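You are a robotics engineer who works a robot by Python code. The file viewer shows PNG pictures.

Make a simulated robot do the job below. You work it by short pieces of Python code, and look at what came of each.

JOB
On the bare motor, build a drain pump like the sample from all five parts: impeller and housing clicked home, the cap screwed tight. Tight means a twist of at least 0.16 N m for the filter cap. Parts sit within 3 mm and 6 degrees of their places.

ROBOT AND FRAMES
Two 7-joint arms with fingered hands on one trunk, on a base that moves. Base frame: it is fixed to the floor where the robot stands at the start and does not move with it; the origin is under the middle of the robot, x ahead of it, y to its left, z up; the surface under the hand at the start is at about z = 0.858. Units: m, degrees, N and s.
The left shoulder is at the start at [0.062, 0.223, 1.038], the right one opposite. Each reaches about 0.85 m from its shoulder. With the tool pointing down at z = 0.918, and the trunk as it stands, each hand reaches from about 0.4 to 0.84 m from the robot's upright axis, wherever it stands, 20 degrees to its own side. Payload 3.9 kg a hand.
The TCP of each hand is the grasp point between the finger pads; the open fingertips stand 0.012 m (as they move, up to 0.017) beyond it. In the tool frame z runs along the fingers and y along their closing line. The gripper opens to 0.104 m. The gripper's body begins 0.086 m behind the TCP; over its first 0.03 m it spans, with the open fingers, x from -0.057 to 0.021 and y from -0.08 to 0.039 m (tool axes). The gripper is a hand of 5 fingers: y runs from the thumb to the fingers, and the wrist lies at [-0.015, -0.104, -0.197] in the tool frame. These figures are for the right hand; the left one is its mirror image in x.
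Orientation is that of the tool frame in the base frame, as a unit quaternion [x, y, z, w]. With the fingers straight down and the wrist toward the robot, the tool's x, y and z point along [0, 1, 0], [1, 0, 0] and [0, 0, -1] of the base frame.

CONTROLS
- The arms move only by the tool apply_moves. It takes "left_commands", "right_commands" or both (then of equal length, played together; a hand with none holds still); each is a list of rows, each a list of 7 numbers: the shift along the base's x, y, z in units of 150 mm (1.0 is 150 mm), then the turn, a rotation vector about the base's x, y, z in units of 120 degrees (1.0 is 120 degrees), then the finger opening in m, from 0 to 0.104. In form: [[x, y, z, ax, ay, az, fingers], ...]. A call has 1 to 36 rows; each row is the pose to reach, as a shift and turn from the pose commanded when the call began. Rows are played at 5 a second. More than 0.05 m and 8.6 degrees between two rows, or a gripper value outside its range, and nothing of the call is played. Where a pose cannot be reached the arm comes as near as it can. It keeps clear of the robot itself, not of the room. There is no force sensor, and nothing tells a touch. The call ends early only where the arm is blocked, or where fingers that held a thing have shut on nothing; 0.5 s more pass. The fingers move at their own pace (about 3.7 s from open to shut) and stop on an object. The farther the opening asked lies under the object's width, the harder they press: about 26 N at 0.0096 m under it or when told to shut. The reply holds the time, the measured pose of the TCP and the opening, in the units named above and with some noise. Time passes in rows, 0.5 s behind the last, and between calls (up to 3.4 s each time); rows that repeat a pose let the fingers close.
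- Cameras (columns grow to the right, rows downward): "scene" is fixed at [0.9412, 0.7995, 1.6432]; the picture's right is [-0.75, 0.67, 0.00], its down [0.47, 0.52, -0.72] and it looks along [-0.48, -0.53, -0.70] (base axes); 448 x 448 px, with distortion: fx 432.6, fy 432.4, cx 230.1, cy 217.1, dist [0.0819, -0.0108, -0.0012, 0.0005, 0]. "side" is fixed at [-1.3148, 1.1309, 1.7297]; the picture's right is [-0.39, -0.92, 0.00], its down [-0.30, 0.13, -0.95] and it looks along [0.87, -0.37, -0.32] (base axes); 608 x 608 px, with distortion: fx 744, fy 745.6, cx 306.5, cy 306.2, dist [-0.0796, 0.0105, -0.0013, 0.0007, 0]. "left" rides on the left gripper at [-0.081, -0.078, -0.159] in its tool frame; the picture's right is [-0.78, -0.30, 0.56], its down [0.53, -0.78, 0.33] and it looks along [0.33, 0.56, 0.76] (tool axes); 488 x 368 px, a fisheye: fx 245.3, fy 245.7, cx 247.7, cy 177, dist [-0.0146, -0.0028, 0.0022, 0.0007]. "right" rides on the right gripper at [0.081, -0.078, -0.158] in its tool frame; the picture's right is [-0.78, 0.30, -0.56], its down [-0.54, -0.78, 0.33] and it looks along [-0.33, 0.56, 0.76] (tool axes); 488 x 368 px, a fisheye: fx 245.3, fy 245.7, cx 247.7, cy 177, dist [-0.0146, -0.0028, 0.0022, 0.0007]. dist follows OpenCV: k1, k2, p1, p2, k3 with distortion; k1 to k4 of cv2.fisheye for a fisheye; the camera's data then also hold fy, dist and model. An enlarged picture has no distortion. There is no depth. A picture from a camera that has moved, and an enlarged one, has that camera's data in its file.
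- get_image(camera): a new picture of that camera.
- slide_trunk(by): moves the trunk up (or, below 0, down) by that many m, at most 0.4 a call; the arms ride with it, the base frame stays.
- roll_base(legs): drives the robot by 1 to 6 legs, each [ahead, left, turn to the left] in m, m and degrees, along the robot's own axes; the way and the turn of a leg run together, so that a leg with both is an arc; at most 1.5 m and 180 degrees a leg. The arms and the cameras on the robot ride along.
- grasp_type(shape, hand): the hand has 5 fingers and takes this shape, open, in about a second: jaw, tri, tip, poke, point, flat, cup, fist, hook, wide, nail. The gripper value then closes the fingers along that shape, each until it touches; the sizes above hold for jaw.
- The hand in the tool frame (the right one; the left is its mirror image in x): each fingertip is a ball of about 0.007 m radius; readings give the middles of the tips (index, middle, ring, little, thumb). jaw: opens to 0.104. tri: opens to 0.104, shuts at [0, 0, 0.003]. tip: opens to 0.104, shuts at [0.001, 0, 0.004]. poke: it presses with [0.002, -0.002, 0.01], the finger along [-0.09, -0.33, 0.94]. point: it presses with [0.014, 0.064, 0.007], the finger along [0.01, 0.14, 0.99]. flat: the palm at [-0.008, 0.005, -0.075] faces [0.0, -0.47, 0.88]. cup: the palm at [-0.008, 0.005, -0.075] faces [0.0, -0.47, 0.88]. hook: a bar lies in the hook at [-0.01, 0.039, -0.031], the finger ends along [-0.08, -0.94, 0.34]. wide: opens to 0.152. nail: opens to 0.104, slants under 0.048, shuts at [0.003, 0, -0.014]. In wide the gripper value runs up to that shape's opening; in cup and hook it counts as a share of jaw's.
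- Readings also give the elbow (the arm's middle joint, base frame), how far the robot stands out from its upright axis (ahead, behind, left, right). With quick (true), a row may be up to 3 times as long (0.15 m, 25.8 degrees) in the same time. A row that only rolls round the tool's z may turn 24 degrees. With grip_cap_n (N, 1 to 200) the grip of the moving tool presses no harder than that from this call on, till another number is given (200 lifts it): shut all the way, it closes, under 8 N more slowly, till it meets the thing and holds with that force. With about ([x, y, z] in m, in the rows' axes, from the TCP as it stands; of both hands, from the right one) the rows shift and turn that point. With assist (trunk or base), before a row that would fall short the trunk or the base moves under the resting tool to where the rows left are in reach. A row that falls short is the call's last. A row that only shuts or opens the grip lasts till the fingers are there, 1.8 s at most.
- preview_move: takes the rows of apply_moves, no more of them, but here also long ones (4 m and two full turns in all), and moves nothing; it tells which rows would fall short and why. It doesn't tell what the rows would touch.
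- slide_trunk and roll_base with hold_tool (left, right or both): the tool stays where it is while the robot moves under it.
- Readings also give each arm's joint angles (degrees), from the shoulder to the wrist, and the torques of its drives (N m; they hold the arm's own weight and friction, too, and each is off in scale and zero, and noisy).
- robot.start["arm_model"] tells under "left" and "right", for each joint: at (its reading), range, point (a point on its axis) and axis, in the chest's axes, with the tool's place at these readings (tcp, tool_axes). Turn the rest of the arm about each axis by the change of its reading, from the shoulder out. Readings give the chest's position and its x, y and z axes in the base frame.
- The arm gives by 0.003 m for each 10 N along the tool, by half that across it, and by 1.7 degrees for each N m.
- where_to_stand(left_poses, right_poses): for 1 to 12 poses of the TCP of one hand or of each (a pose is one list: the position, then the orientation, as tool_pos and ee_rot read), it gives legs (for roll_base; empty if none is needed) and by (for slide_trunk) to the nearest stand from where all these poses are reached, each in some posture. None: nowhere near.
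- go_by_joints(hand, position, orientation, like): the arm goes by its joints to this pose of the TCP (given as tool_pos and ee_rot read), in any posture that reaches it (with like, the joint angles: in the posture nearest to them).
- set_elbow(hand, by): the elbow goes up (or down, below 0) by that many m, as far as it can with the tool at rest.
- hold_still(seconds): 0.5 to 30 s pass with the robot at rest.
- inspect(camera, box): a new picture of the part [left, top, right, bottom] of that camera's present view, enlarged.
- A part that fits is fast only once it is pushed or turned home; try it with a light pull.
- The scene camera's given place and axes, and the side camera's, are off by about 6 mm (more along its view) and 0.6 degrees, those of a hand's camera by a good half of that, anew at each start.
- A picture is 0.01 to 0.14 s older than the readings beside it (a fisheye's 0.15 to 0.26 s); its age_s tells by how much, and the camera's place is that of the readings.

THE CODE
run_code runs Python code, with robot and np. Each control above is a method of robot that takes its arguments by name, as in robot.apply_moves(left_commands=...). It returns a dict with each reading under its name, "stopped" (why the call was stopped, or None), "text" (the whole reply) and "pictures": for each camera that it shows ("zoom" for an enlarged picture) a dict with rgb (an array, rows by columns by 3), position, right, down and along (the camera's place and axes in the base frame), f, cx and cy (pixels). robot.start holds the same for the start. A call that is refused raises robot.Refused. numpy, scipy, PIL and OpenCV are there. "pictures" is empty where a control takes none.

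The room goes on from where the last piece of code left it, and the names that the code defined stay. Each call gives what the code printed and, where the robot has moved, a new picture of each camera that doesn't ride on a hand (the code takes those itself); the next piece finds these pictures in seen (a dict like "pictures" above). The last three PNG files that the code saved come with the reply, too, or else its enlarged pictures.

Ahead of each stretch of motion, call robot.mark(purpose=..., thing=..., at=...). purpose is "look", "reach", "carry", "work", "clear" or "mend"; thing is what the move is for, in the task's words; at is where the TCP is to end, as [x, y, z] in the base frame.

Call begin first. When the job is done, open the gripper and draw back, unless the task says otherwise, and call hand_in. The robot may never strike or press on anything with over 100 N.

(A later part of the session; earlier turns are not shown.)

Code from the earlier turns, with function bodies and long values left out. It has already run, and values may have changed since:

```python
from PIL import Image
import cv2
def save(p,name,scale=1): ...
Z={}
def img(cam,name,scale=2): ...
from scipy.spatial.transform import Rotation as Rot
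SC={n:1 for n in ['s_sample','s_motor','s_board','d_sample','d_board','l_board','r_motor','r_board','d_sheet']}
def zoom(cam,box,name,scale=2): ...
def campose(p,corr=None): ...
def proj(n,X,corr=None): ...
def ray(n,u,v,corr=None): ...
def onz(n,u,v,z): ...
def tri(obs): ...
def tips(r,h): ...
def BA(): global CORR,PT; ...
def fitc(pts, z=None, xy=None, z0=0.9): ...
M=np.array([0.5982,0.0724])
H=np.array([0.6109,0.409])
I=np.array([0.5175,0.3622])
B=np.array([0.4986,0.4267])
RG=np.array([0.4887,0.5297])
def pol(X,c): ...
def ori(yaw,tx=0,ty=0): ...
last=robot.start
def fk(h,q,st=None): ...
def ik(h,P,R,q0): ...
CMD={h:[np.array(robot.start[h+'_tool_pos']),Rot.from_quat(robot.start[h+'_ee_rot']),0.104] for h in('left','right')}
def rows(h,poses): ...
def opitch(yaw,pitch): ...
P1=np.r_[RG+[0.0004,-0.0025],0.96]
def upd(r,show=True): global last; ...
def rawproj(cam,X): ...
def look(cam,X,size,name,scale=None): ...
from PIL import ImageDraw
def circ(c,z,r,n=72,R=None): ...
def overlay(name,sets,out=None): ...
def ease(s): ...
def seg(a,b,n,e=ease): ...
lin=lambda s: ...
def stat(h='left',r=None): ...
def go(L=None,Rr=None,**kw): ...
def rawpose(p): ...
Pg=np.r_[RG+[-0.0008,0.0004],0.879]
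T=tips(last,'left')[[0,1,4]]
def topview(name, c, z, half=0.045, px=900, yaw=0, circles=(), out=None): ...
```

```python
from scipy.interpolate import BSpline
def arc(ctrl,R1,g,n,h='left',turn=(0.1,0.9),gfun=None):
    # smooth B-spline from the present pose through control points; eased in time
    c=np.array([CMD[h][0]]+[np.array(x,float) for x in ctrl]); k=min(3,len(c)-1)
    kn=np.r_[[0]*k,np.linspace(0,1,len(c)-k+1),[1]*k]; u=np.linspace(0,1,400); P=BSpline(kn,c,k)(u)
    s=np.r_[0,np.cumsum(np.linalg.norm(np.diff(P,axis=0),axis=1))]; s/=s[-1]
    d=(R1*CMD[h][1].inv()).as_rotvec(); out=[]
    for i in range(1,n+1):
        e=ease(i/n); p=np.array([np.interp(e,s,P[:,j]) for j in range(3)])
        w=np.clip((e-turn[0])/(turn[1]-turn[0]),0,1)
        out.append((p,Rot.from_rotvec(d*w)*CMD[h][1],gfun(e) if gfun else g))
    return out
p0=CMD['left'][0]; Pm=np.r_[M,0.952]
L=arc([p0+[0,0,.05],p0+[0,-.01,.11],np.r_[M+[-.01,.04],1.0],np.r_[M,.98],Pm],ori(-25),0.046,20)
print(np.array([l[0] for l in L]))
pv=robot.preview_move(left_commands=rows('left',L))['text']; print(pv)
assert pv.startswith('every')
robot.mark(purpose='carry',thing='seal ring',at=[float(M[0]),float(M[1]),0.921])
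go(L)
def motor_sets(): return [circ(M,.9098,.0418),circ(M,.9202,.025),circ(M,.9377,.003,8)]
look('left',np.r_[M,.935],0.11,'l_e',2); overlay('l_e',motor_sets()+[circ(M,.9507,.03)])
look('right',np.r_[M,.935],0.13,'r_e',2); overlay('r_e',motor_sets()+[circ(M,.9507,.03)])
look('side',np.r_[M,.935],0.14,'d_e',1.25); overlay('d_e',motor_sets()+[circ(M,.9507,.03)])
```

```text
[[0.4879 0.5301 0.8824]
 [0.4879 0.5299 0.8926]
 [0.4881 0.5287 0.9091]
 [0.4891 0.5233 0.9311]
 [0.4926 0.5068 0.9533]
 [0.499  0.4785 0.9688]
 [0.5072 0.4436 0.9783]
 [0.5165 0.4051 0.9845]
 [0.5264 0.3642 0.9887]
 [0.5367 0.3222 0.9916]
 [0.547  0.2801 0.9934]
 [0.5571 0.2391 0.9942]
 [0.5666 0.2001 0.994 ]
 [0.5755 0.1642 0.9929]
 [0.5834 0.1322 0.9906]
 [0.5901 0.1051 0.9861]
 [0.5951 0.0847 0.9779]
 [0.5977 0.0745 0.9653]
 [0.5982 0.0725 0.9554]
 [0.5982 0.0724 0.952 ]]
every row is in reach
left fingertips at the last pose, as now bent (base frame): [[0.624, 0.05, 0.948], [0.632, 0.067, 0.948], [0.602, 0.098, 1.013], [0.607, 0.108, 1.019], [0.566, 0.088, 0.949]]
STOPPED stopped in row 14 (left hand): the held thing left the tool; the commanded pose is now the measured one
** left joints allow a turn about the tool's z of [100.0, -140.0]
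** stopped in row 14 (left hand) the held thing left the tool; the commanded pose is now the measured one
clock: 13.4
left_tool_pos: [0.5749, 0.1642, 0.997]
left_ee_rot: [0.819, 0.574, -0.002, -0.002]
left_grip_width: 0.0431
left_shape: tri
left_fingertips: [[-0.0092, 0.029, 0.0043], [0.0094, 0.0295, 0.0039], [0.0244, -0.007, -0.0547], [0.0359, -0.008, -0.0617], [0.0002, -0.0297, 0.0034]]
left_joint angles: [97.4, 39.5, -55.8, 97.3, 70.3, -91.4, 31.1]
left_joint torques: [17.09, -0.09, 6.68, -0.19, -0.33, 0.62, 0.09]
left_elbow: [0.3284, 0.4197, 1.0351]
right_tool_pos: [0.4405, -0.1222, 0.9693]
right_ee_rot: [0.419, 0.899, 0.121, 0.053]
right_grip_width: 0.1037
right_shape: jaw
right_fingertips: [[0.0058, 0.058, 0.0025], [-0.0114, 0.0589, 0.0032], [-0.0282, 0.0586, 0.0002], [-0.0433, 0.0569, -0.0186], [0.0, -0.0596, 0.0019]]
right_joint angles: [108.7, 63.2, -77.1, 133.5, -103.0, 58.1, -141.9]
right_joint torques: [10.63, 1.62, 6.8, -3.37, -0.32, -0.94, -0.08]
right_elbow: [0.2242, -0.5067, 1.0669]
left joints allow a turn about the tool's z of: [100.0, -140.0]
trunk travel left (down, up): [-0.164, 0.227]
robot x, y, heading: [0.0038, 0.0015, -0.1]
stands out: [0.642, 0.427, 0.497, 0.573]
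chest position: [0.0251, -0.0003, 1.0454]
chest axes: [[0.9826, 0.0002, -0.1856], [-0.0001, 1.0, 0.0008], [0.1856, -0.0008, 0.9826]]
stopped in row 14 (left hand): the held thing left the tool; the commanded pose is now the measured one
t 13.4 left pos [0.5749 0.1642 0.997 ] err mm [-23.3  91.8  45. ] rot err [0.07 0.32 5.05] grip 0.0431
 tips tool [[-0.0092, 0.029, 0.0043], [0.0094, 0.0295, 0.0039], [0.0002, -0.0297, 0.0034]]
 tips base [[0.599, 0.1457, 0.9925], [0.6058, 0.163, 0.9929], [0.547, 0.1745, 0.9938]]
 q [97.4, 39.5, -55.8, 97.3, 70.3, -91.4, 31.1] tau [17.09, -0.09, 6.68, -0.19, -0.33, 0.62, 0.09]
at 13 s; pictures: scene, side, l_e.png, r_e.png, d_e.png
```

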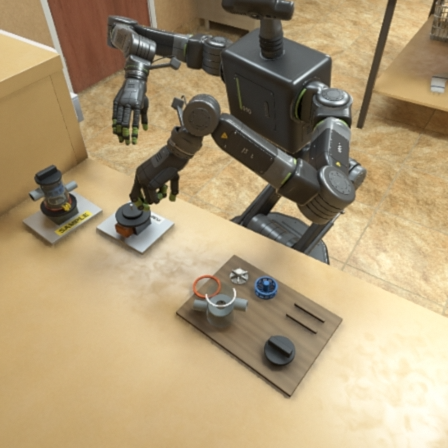

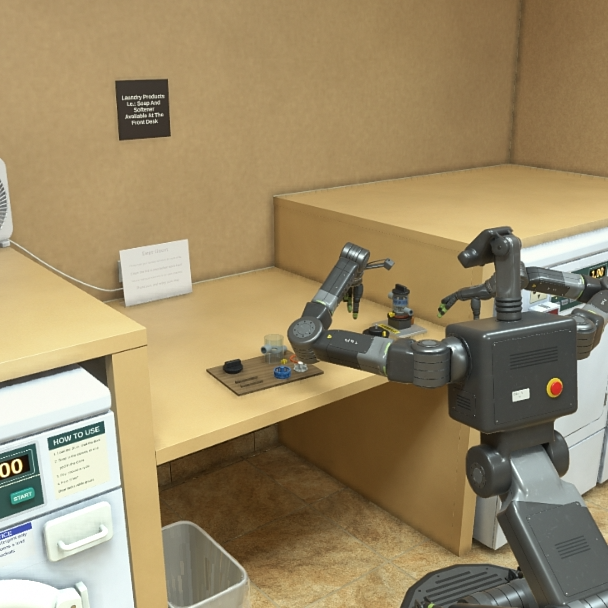

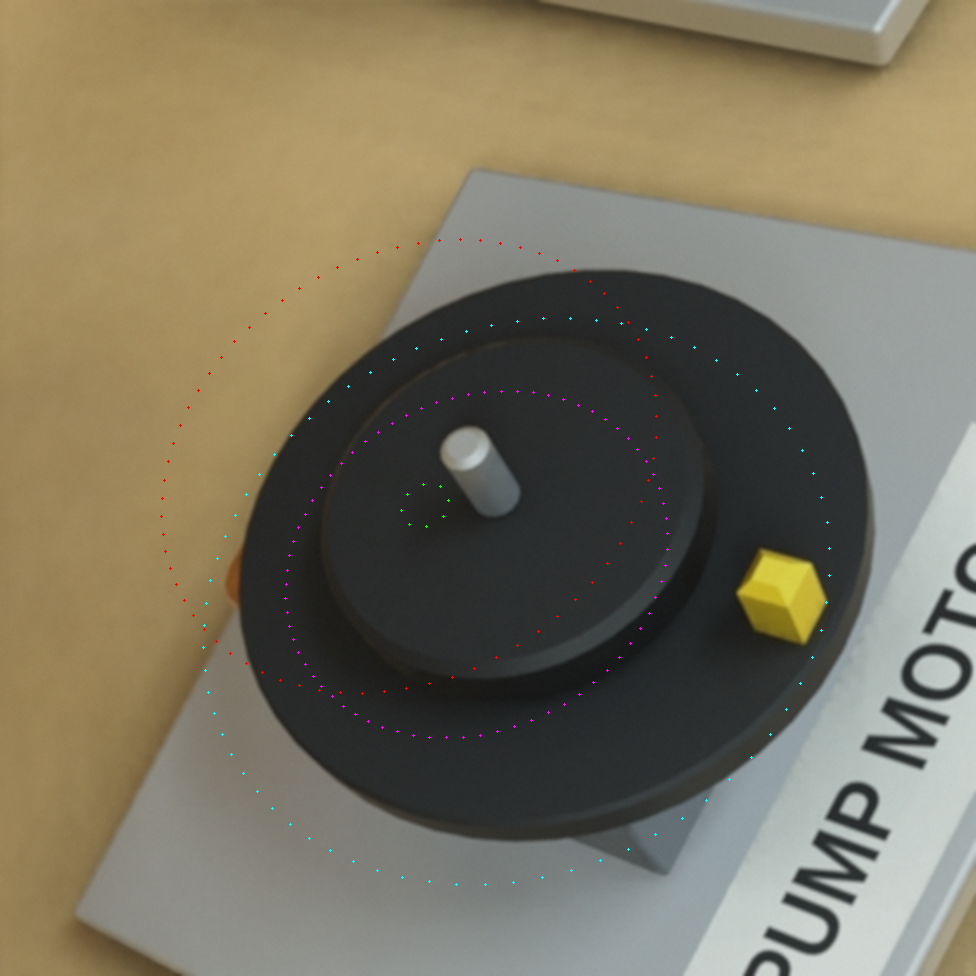

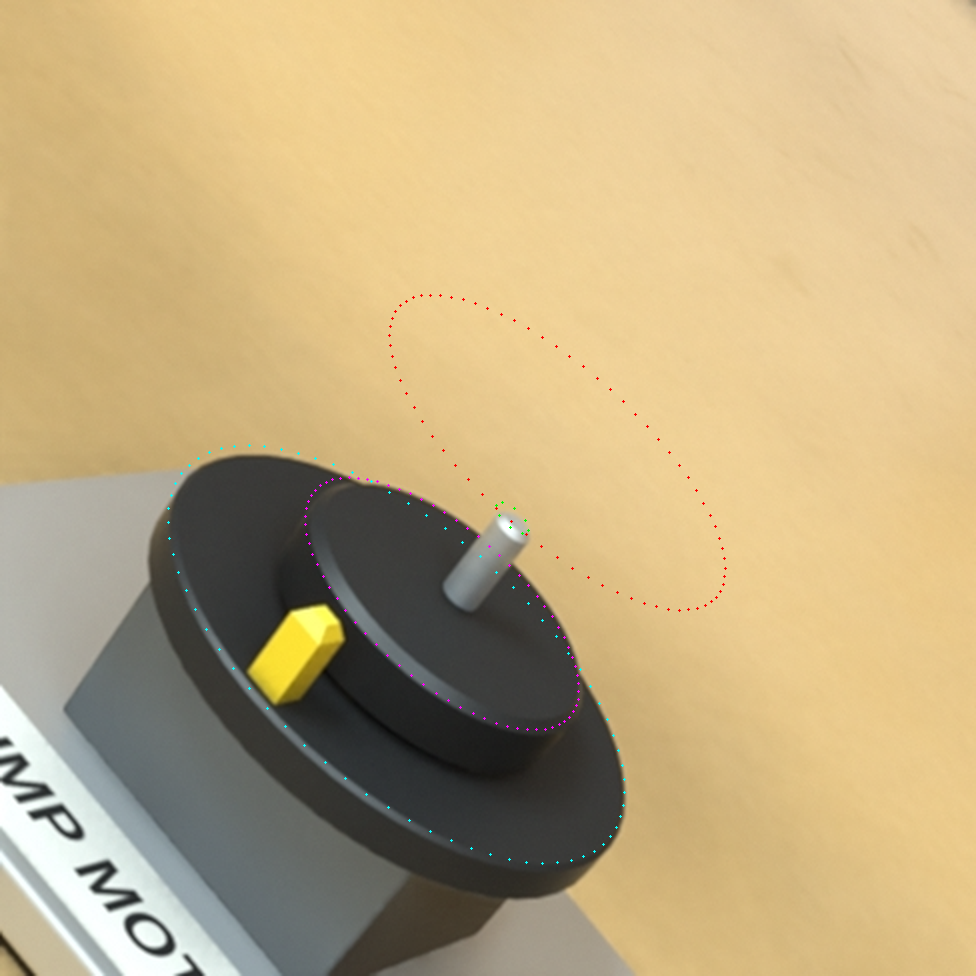

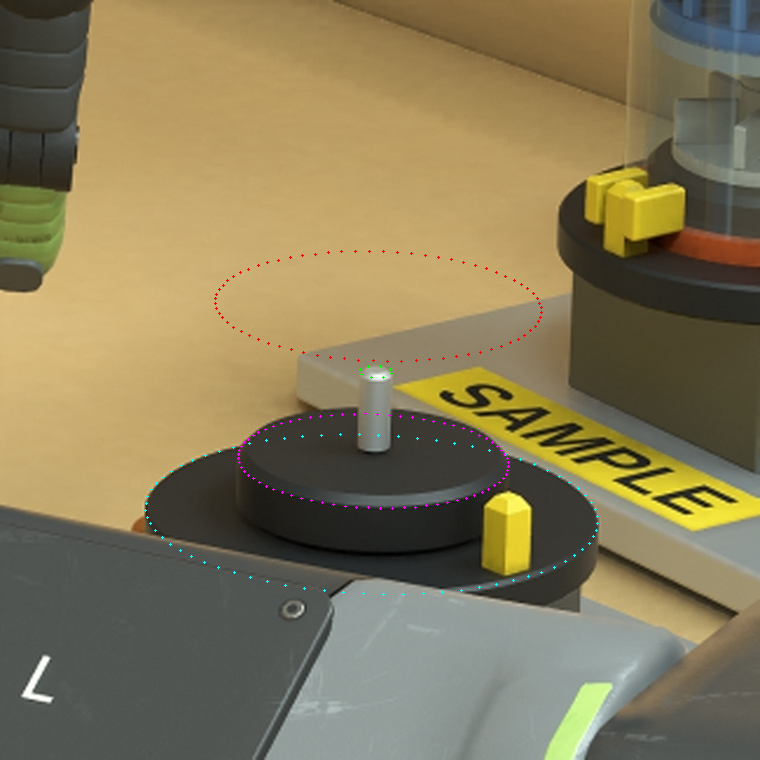

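```python
CMD['left']=[np.array(last['left_tool_pos']),Rot.from_quat(last['left_ee_rot']),0.046]
c=np.array([0.58,0.36,0.88])
sets=[circ(H,.9394,.0296),circ(I,.8688,.0202),circ(B,.8834,.0242)]
look('scene',c,0.2,'s_f'); overlay('s_f',sets)
look('side',c,0.2,'d_f'); overlay('d_f',sets)
img('left','L2')
```

```text
at 13 s; pictures: s_f.png, d_f.png, L2.png
```

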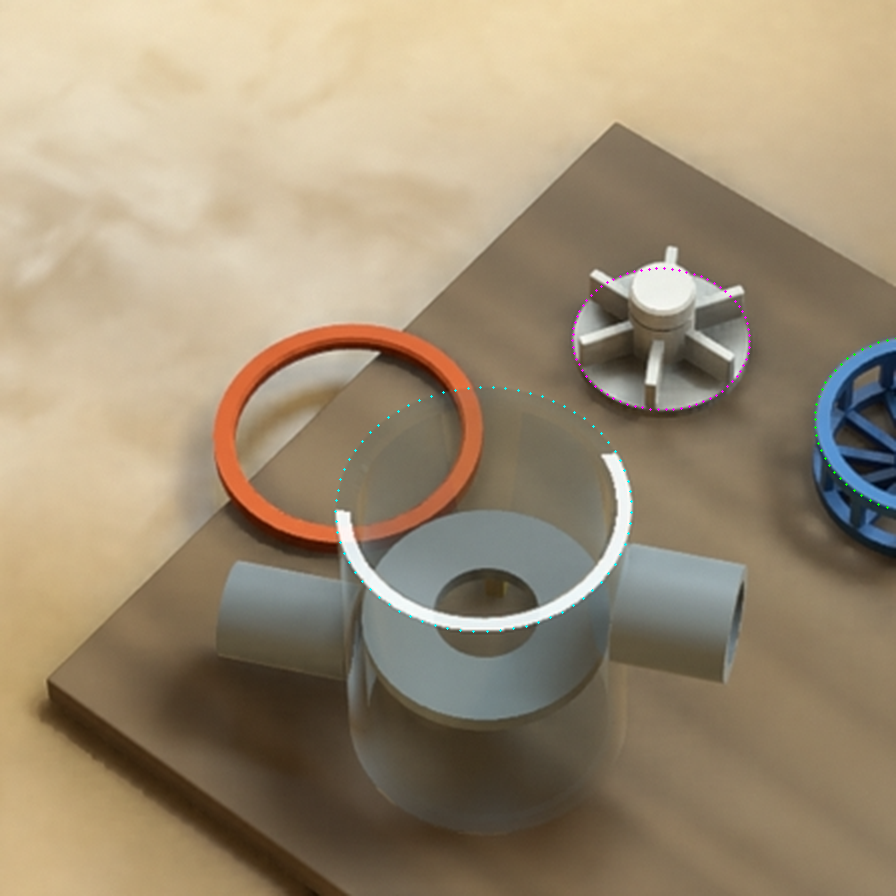

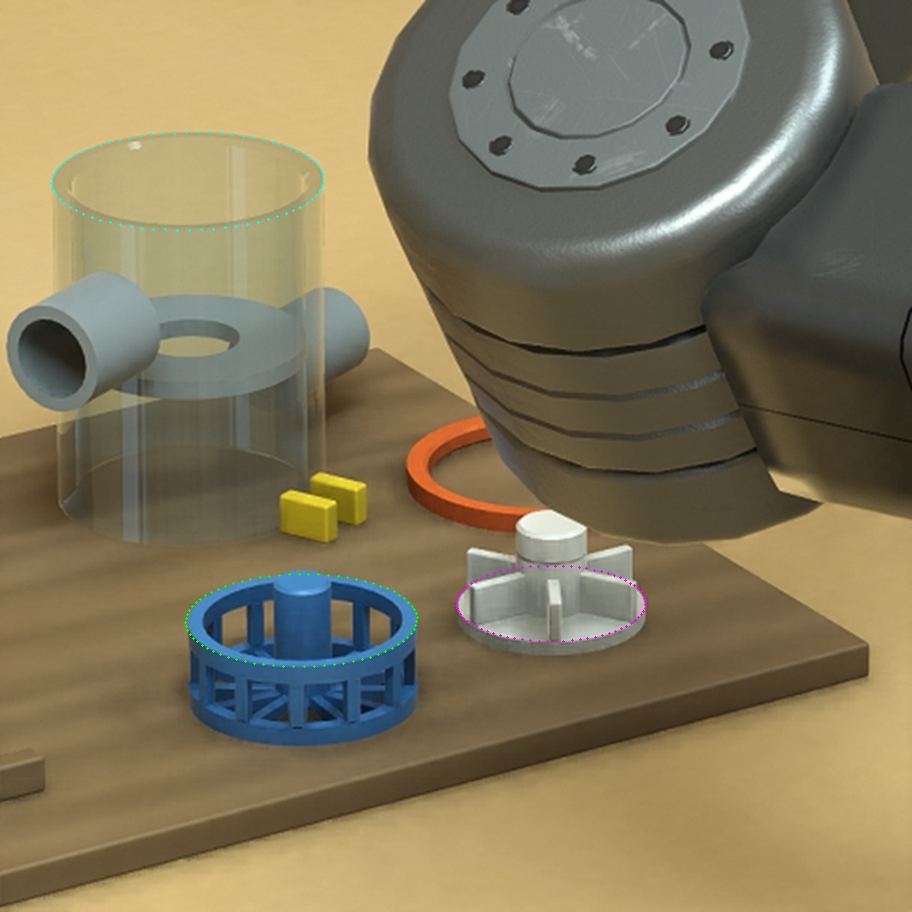

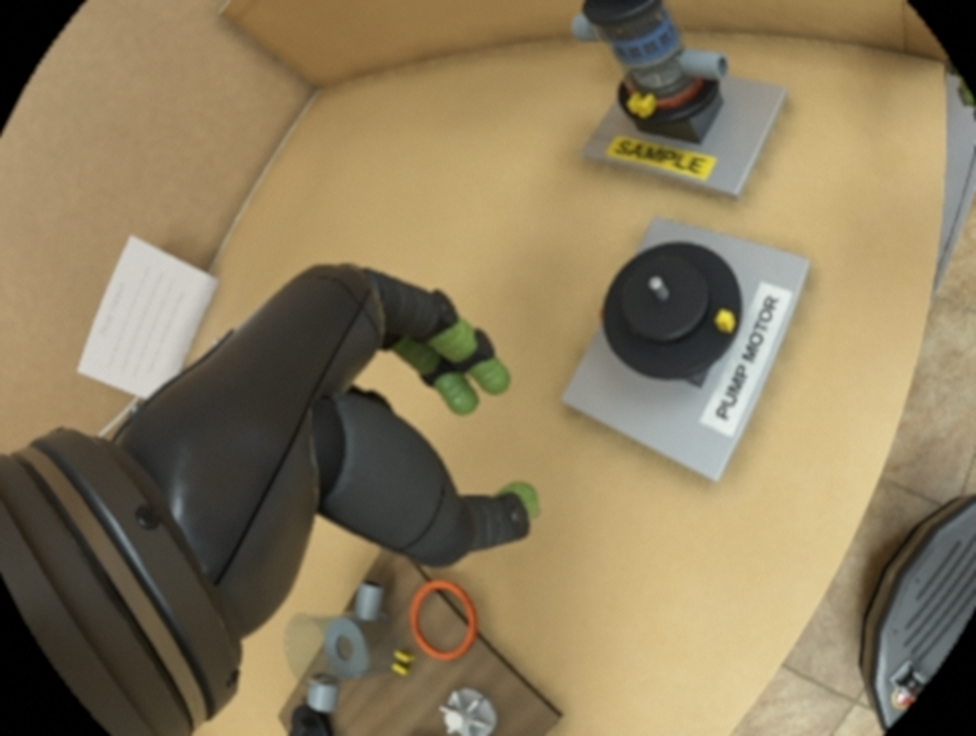

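```python
x,e=fitc({'s_f':[(214,445),(355,324),(483,428),(335,542),(245,365),(450,365)],'d_f':[(406,465),(480,415),(490,513)]},z0=.87); print(x,e)
RG2=x[:2]
e1=onz('s_f',616,123,.865); e2=onz('s_f',48,682,.865); u=(e2-e1)/np.linalg.norm(e2-e1); nrm=np.array([u[1],-u[0]])
print(e1,e2,'normal',np.degrees(np.arctan2(nrm[1],nrm[0])),'centre inside by',-(RG2-e1[:2])@nrm)
print('board top/bottom', tri([('s_f',616,123),('d_f',868,644)]))
t,d=ray('d_f',868,675); s=((e1[:2]-t[:2])@d[:2])/(d[:2]@d[:2]); print(t+d*s)
topview('s_f',RG2,.87,yaw=10,circles=(.030,.026))
T=tips(last,'left')[[0,1,4]]
look('right',np.array(last['left_tool_pos'])+[0,0,.02],0.16,'r_g'); overlay('r_g',[T])
look('scene',np.array(last['left_tool_pos'])+[0,0,.03],0.16,'s_g'); overlay('s_g',[T])
for yaw in (100,-80):
    P=np.r_[RG2+nrm*0.028,0.872]
    print(yaw,robot.preview_move(left_commands=rows('left',[(P+[0,0,.06],ori(yaw),.03),(P,ori(yaw),.03)]))['text'])
    print(ik('left',P,ori(yaw),np.array(last['left_joint angles'])))
```

```text
[0.5881 0.335  0.8699 0.0302] 0.8870213745051265
[0.4792 0.3052 0.865 ] [0.6755 0.3396 0.865 ] normal -80.04344416322557 centre inside by 0.010554570029882887
board top/bottom [0.4793 0.3052 0.8651]
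[0.4792 0.3051 0.8579]
100 every row is in reach
left fingertips at the last pose, as now bent (base frame): [[0.596, 0.338, 0.868], [0.579, 0.336, 0.868], [0.569, 0.297, 0.927], [0.559, 0.294, 0.934], [0.598, 0.279, 0.869]]
(array([ 117.6999,   29.7082, -115.0125,   71.888 ,   84.208 , -106.7705,  135.6614]), np.float64(0.00904517695319982))
-80 every row is in reach
left fingertips at the last pose, as now bent (base frame): [[0.589, 0.278, 0.868], [0.607, 0.28, 0.868], [0.616, 0.32, 0.927], [0.627, 0.323, 0.934], [0.587, 0.338, 0.869]]
(array([ 85.2729,  45.4569, -52.7836,  62.0234, 102.1233, -92.3991, -64.2911]), np.float64(0.007723110590555402))
at 13 s; pictures: scene, side, s_f_top.png, r_g.png, s_g.png
```

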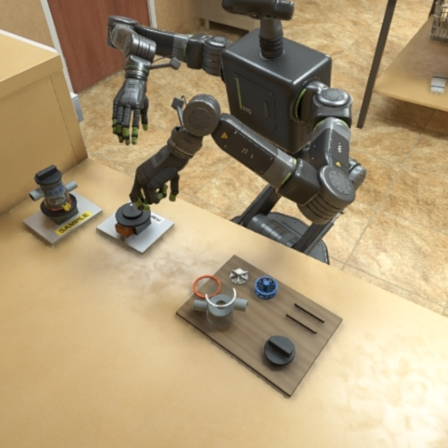

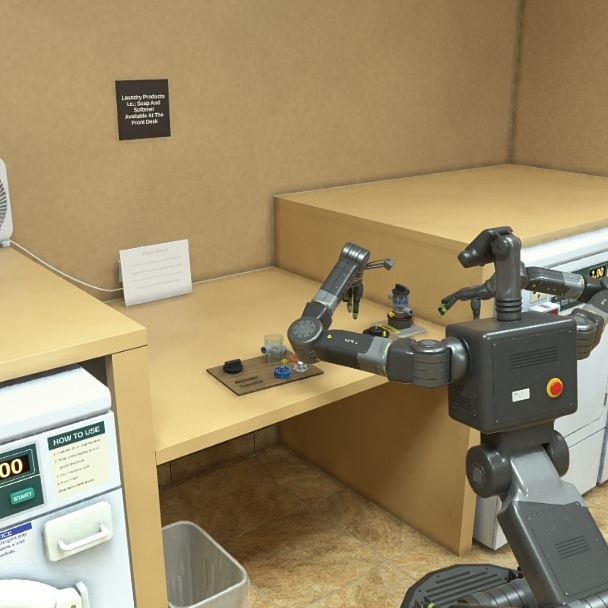

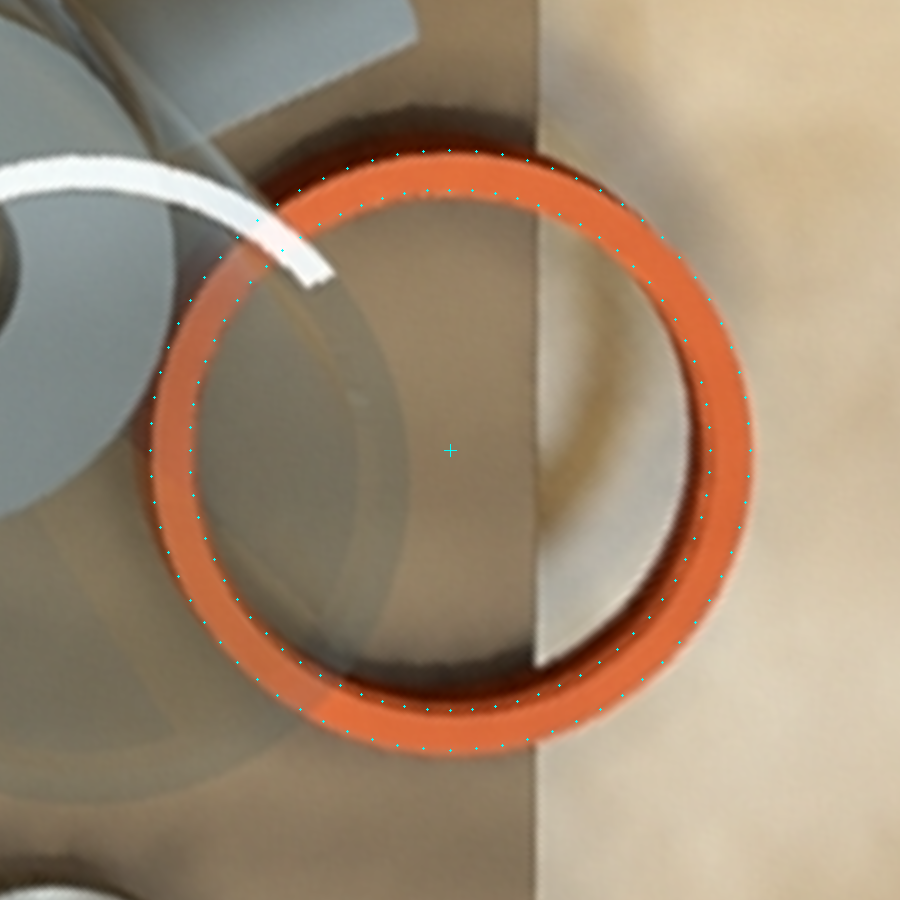

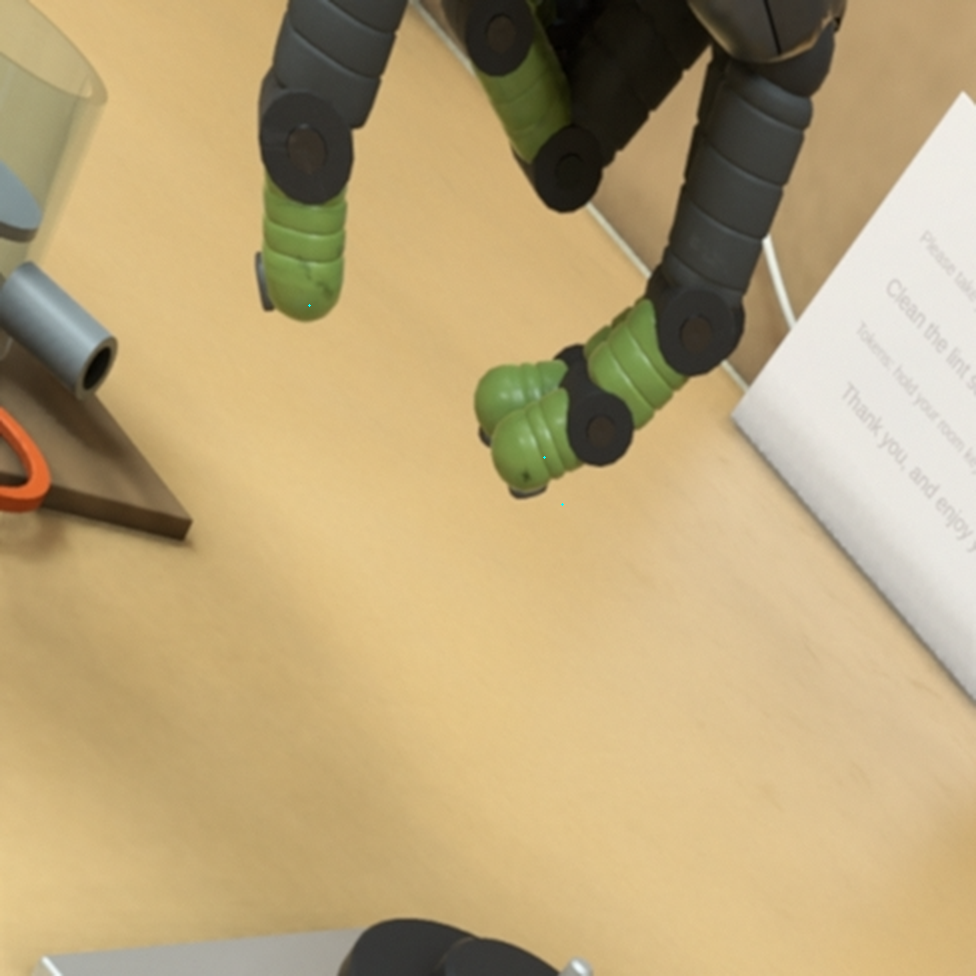

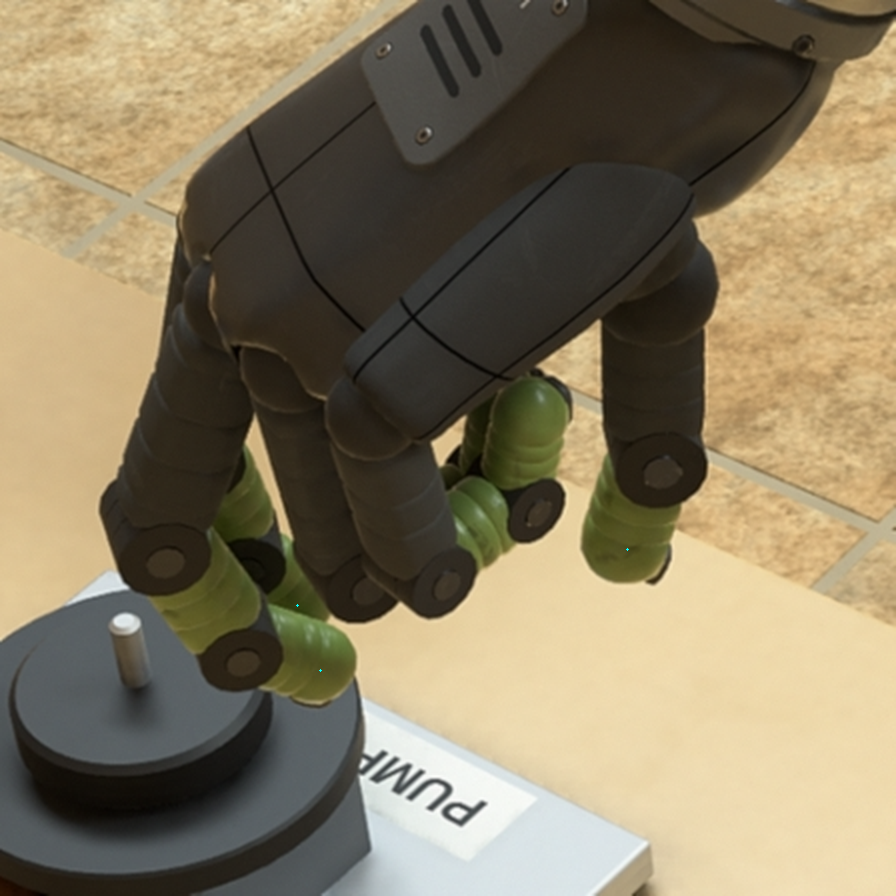

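```python
def ontool(n,u,v,x,P=None,Q=None):
    P=np.array(last['left_tool_pos'] if P is None else P); Q=Rot.from_quat(last['left_ee_rot']) if Q is None else Q
    t,d=ray(n,u,v); t=Q.inv().apply(t-P); d=Q.inv().apply(d); return ((t+d*(x-t[0])/d[0])*1000).round(1)
print('middle tip',ontool('s_g',322,668,.0094),'DIP',ontool('s_g',242,663,.0174),'PIP',ontool('s_g',165,562,.018))
print('thumb tip',ontool('s_g',624,540,0),'IP',ontool('s_g',662,470,.0095))
print('little PIP',ontool('s_g',447,583,.052),'ring PIP',ontool('s_g',365,590,.036))
Pd=[0.4881,0.5295,0.8793]
print('held: index DIP',ontool('l_d',318,60,-.017,Pd,ori(10)),'thumb IP',ontool('l_d',430,615,-.0095,Pd,ori(10)),'middle DIP',ontool('d_d',181,305,.0174,np.array(Pd)-[0,.0015,0],ori(10)))
Pc=[0.4902,0.5315,0.8867]
print('70mm: index DIP',ontool('l_c',358,0,-.017,Pc,ori(10)),'thumb IP',ontool('l_c',550,845,-.0095,Pc,ori(10)))
```

```text
middle tip [ 9.4 29.2  3.5] DIP [17.4 43.5 -9.8] PIP [ 18.   52.7 -37. ]
thumb tip [ -0.  -29.4   1.1] IP [  9.5 -35.8 -21.1]
little PIP [ 52.   11.8 -46.6] ring PIP [ 36.   23.  -35.4]
held: index DIP [-17.   35.1 -14.5] thumb IP [ -9.5 -45.3 -24.1] middle DIP [17.4 48.4 -7.2]
70mm: index DIP [-17.   43.9 -11.4] thumb IP [ -9.5 -49.  -20.3]
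at 13 s; pictures: none, as the robot has not moved
```

```python
RG2=np.array([0.5877,0.3346])
def go(L=None,Rr=None,**kw):
    a={}
    if L: a['left_commands']=rows('left',L)
    if Rr: a['right_commands']=rows('right',Rr)
    r=robot.apply_moves(**a,**kw); upd(r,False)
    if L: CMD['left']=[np.array(L[-1][0],float),L[-1][1],L[-1][2]]
    if Rr: CMD['right']=[np.array(Rr[-1][0],float),Rr[-1][1],Rr[-1][2]]
    known=set(robot.start.keys())
    for k in r:
        if k not in known: print('**',k,r[k])
    if L: stat('left')
    if Rr: stat('right')
    if r.get('stopped'):
        for h,on in (('left',L),('right',Rr)):
            if on: CMD[h]=[np.array(r[h+'_tool_pos']),Rot.from_quat(r[h+'_ee_rot']),CMD[h][2]]
        raise RuntimeError(r['stopped'])
    return r
def check(L=None,Rr=None):
    a={}
    if L: a['left_commands']=rows('left',L)
    if Rr: a['right_commands']=rows('right',Rr)
    pv=robot.preview_move(**a)['text']
    assert pv.startswith('every'),pv
Pa=np.r_[RG2+nrm*0.029,0.882]
L=arc([Pa+[0,-.03,.10],Pa+[0,0,.04],Pa],ori(-80),0.016,14,turn=(0,0.85))
check(L)
robot.mark(purpose='mend',thing='seal ring',at=Pa.tolist())
go(L)
T=tips(last,'left')[[0,1,4]]
S=[circ(RG2,.87,.030),T,np.linspace(e1,e2,60)]
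look('left',np.r_[RG2+nrm*.015,.87],0.11,'l_h'); overlay('l_h',S)
look('right',np.r_[RG2+nrm*.02,.875],0.12,'r_h'); overlay('r_h',S)
look('side',np.r_[RG2+nrm*.02,.875],0.14,'d_h',1.25); overlay('d_h',S)
```

```text
** left joints allow a turn about the tool's z of [40.0, -230.0]
t 17.0 left pos [0.5932 0.3055 0.882 ] err mm [ 0.5 -0.5  0. ] rot err [-0.34 -0.03  0.1 ] grip 0.0167
 tips tool [[-0.0089, 0.0146, 0.0043], [0.0091, 0.0152, 0.0037], [-0.0002, -0.0149, 0.0031]]
 tips base [[0.587, 0.2895, 0.8778], [0.6048, 0.2921, 0.8784], [0.5904, 0.3201, 0.8788]]
 q [84.7, 44.4, -49.0, 62.3, 99.9, -94.7, -62.8] tau [17.94, 2.25, 5.97, 1.98, 0.71, 0.34, 0.13]
at 17 s; pictures: scene, side, l_h.png, r_h.png, d_h.png
```

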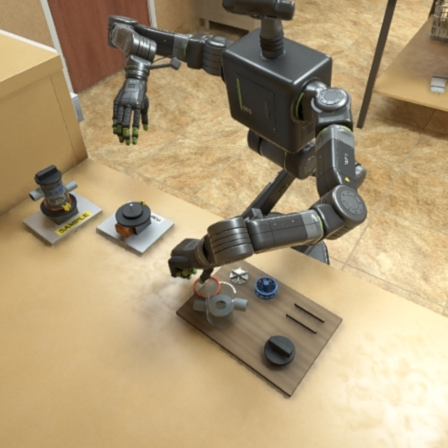

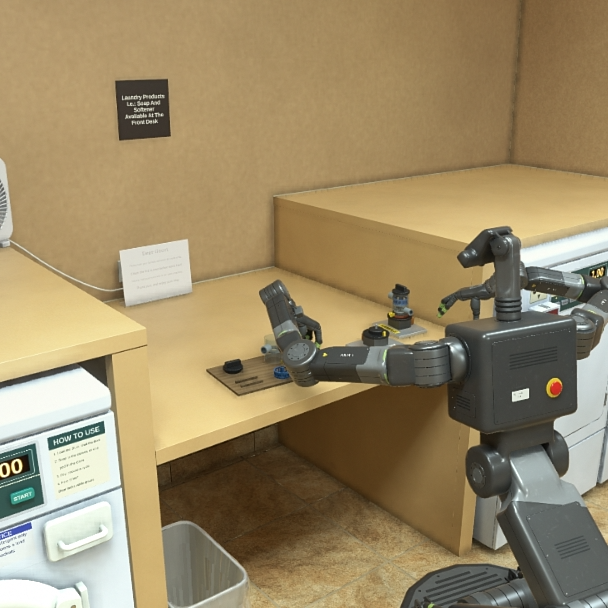

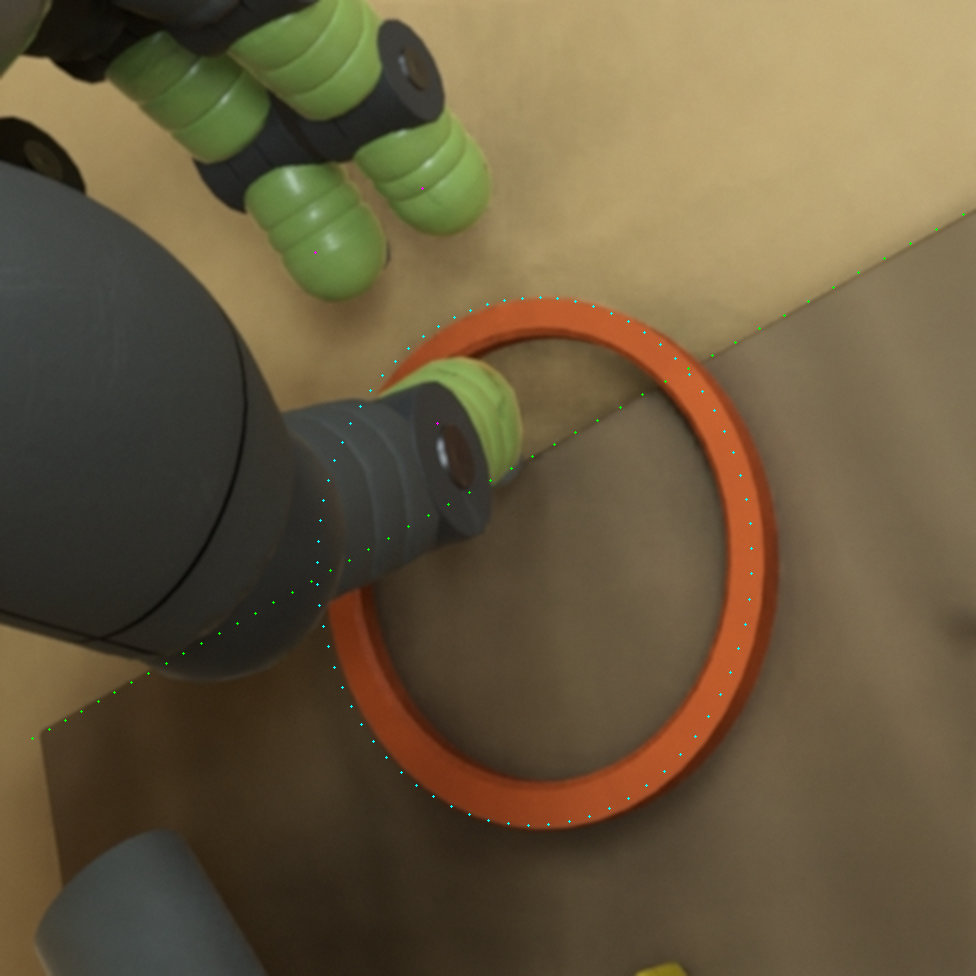

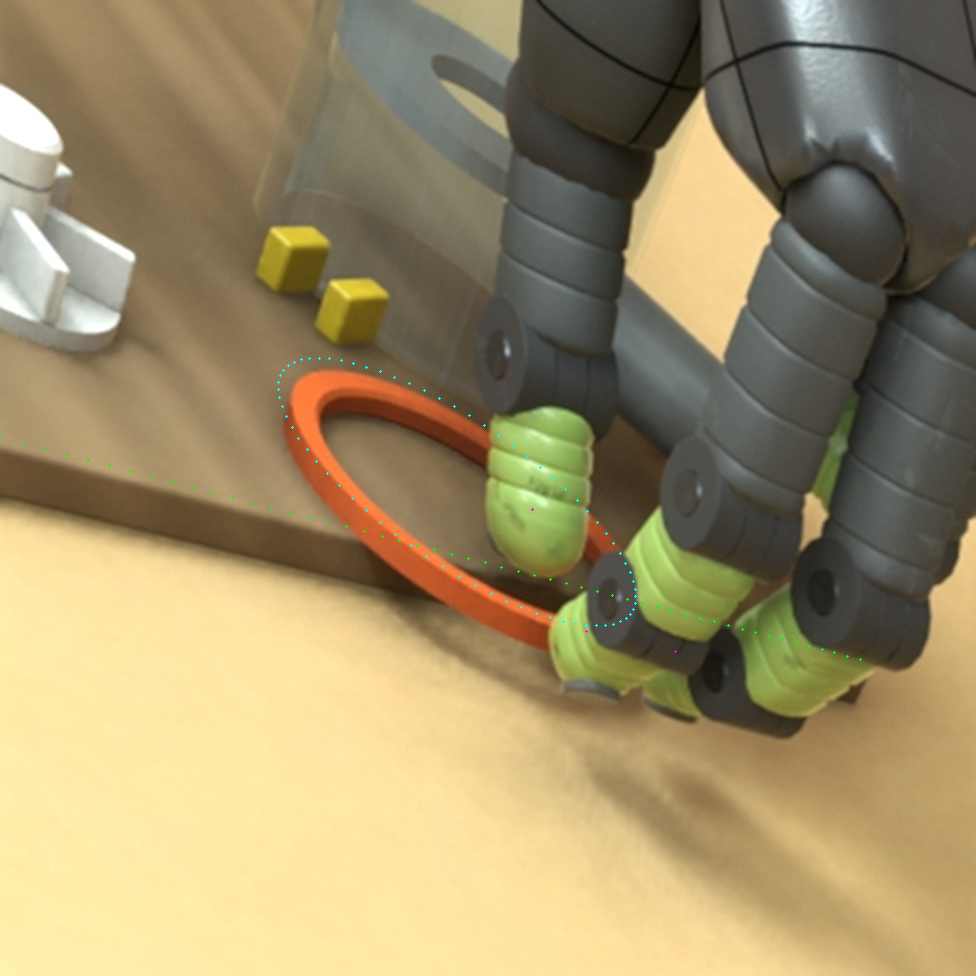

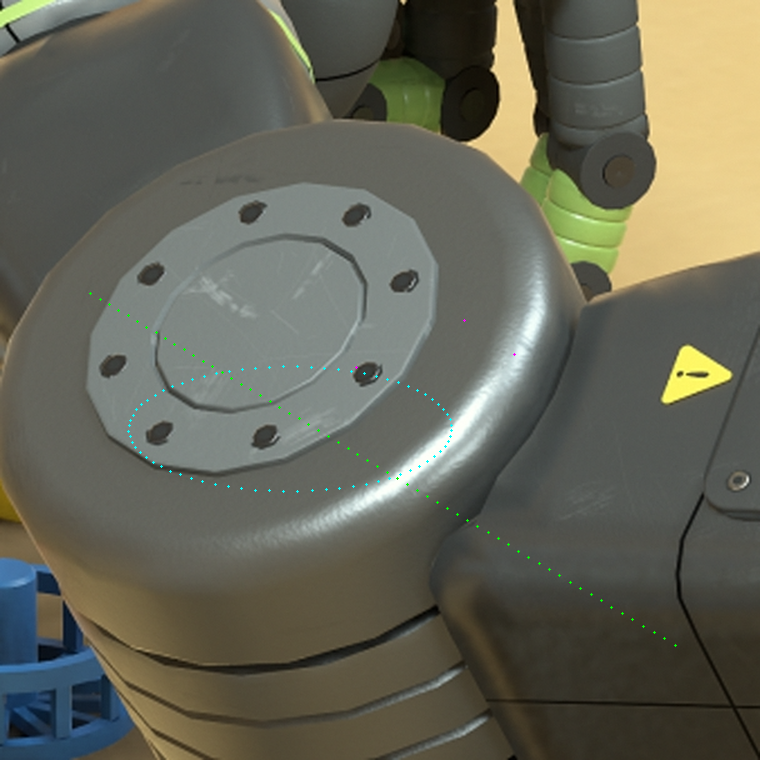

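```python
def shiftpic(n,du,dv): Z[n]['cx']=Z[n]['cx']+du/SC[n]; Z[n]['cy']=Z[n]['cy']+dv/SC[n]
shiftpic('l_h',12,2); shiftpic('r_h',11,12)
tt=np.array([-nrm[1],nrm[0]])
def loc(X): return (np.r_[(X[:2]-RG2)@nrm,(X[:2]-RG2)@tt,X[2]-.865]*1000).round(1)
print('thumb',loc(tri([('l_h',460,419),('r_h',537,526)])),'read',loc(T[2]))
print('index',loc(tri([('l_h',439,181),('r_h',594,642)])),'read',loc(T[0]))
look('scene',np.r_[RG2+nrm*.02,.875],0.12,'s_h'); overlay('s_h',S)
```

```text
thumb [15.1 -1.  12.9] read [14.7  0.1 13.8]
index [44.8 -9.8 13.3] read [44.3 -8.5 12.8]
at 17 s; pictures: s_h.png
```

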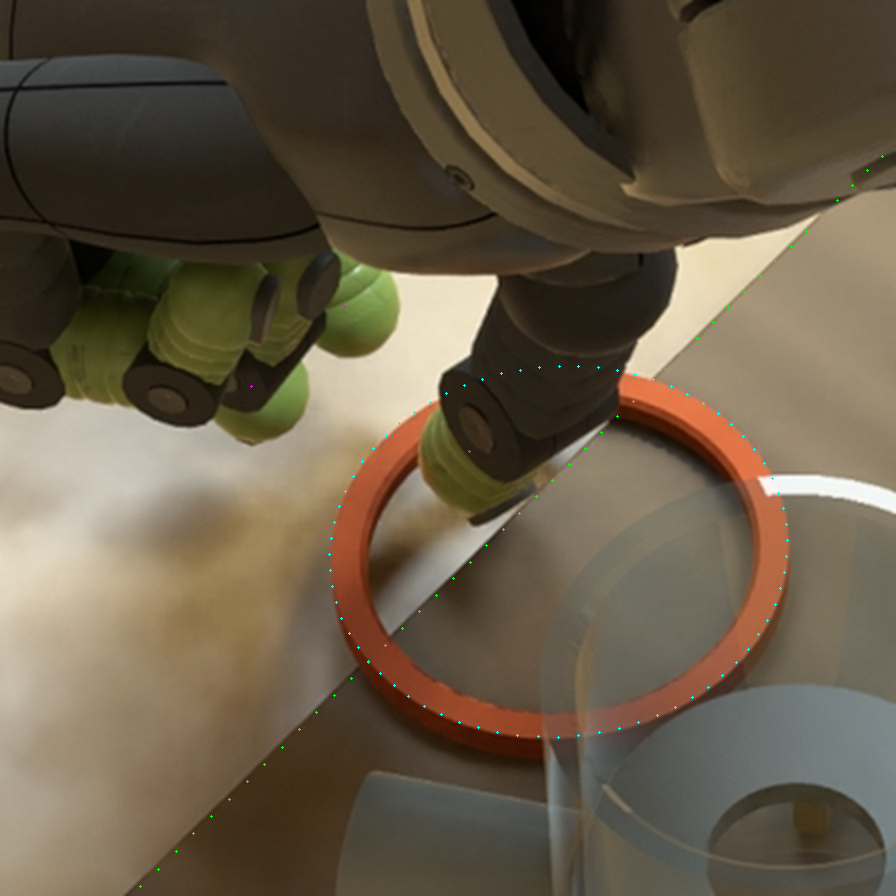

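```python
def PP(r,z,t=0.001): return np.r_[RG2+nrm*r+tt*t,z]
O=ori(-80)
robot.mark(purpose='mend',thing='seal ring',at=PP(.0318,.8718).tolist())
L=[(PP(.0285,.8795),O,.016),(PP(.028,.8775),O,.007),(PP(.029,.8775),O,.007),(PP(.031,.8775),O,.007),(PP(.033,.8775),O,.007),(PP(.034,.8775),O,.007),(PP(.0335,.8775),O,.007),(PP(.0318,.877),O,.007),(PP(.0316,.874),O,.007),(PP(.0316,.8718),O,.007)]
go(L)
T=tips(last,'left')[[0,1,4]]; print([loc(t) for t in T])
S=[circ(RG2+nrm*.005,.87,.030),T,np.linspace(e1,e2,60)]
look('left',np.r_[RG2+nrm*.015,.87],0.11,'l_i'); overlay('l_i',S)
look('right',np.r_[RG2+nrm*.02,.875],0.12,'r_i'); overlay('r_i',S)
look('scene',np.r_[RG2+nrm*.02,.875],0.12,'s_i'); overlay('s_i',S)
```

```text
** left joints allow a turn about the tool's z of [40.0, -230.0]
t 19.3 left pos [0.5943 0.3045 0.872 ] err mm [0.2 0.9 0.2] rot err [-0.34 -0.03  0.1 ] grip 0.0062
 tips tool [[-0.009, 0.0112, 0.0043], [0.009, 0.0111, 0.0046], [0.0, -0.0112, 0.0029]]
 tips base [[0.5874, 0.2919, 0.8678], [0.6051, 0.2951, 0.8675], [0.5923, 0.3155, 0.869]]
 q [83.6, 44.3, -48.9, 62.6, 99.6, -93.9, -63.1] tau [17.46, 2.73, 6.13, 2.35, 0.7, 0.45, 0.17]
[array([42. , -7.7,  2.8]), array([41.9, 10.3,  2.5]), array([19.6,  1.3,  4. ])]
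at 19 s; pictures: scene, side, l_i.png, r_i.png, s_i.png
```

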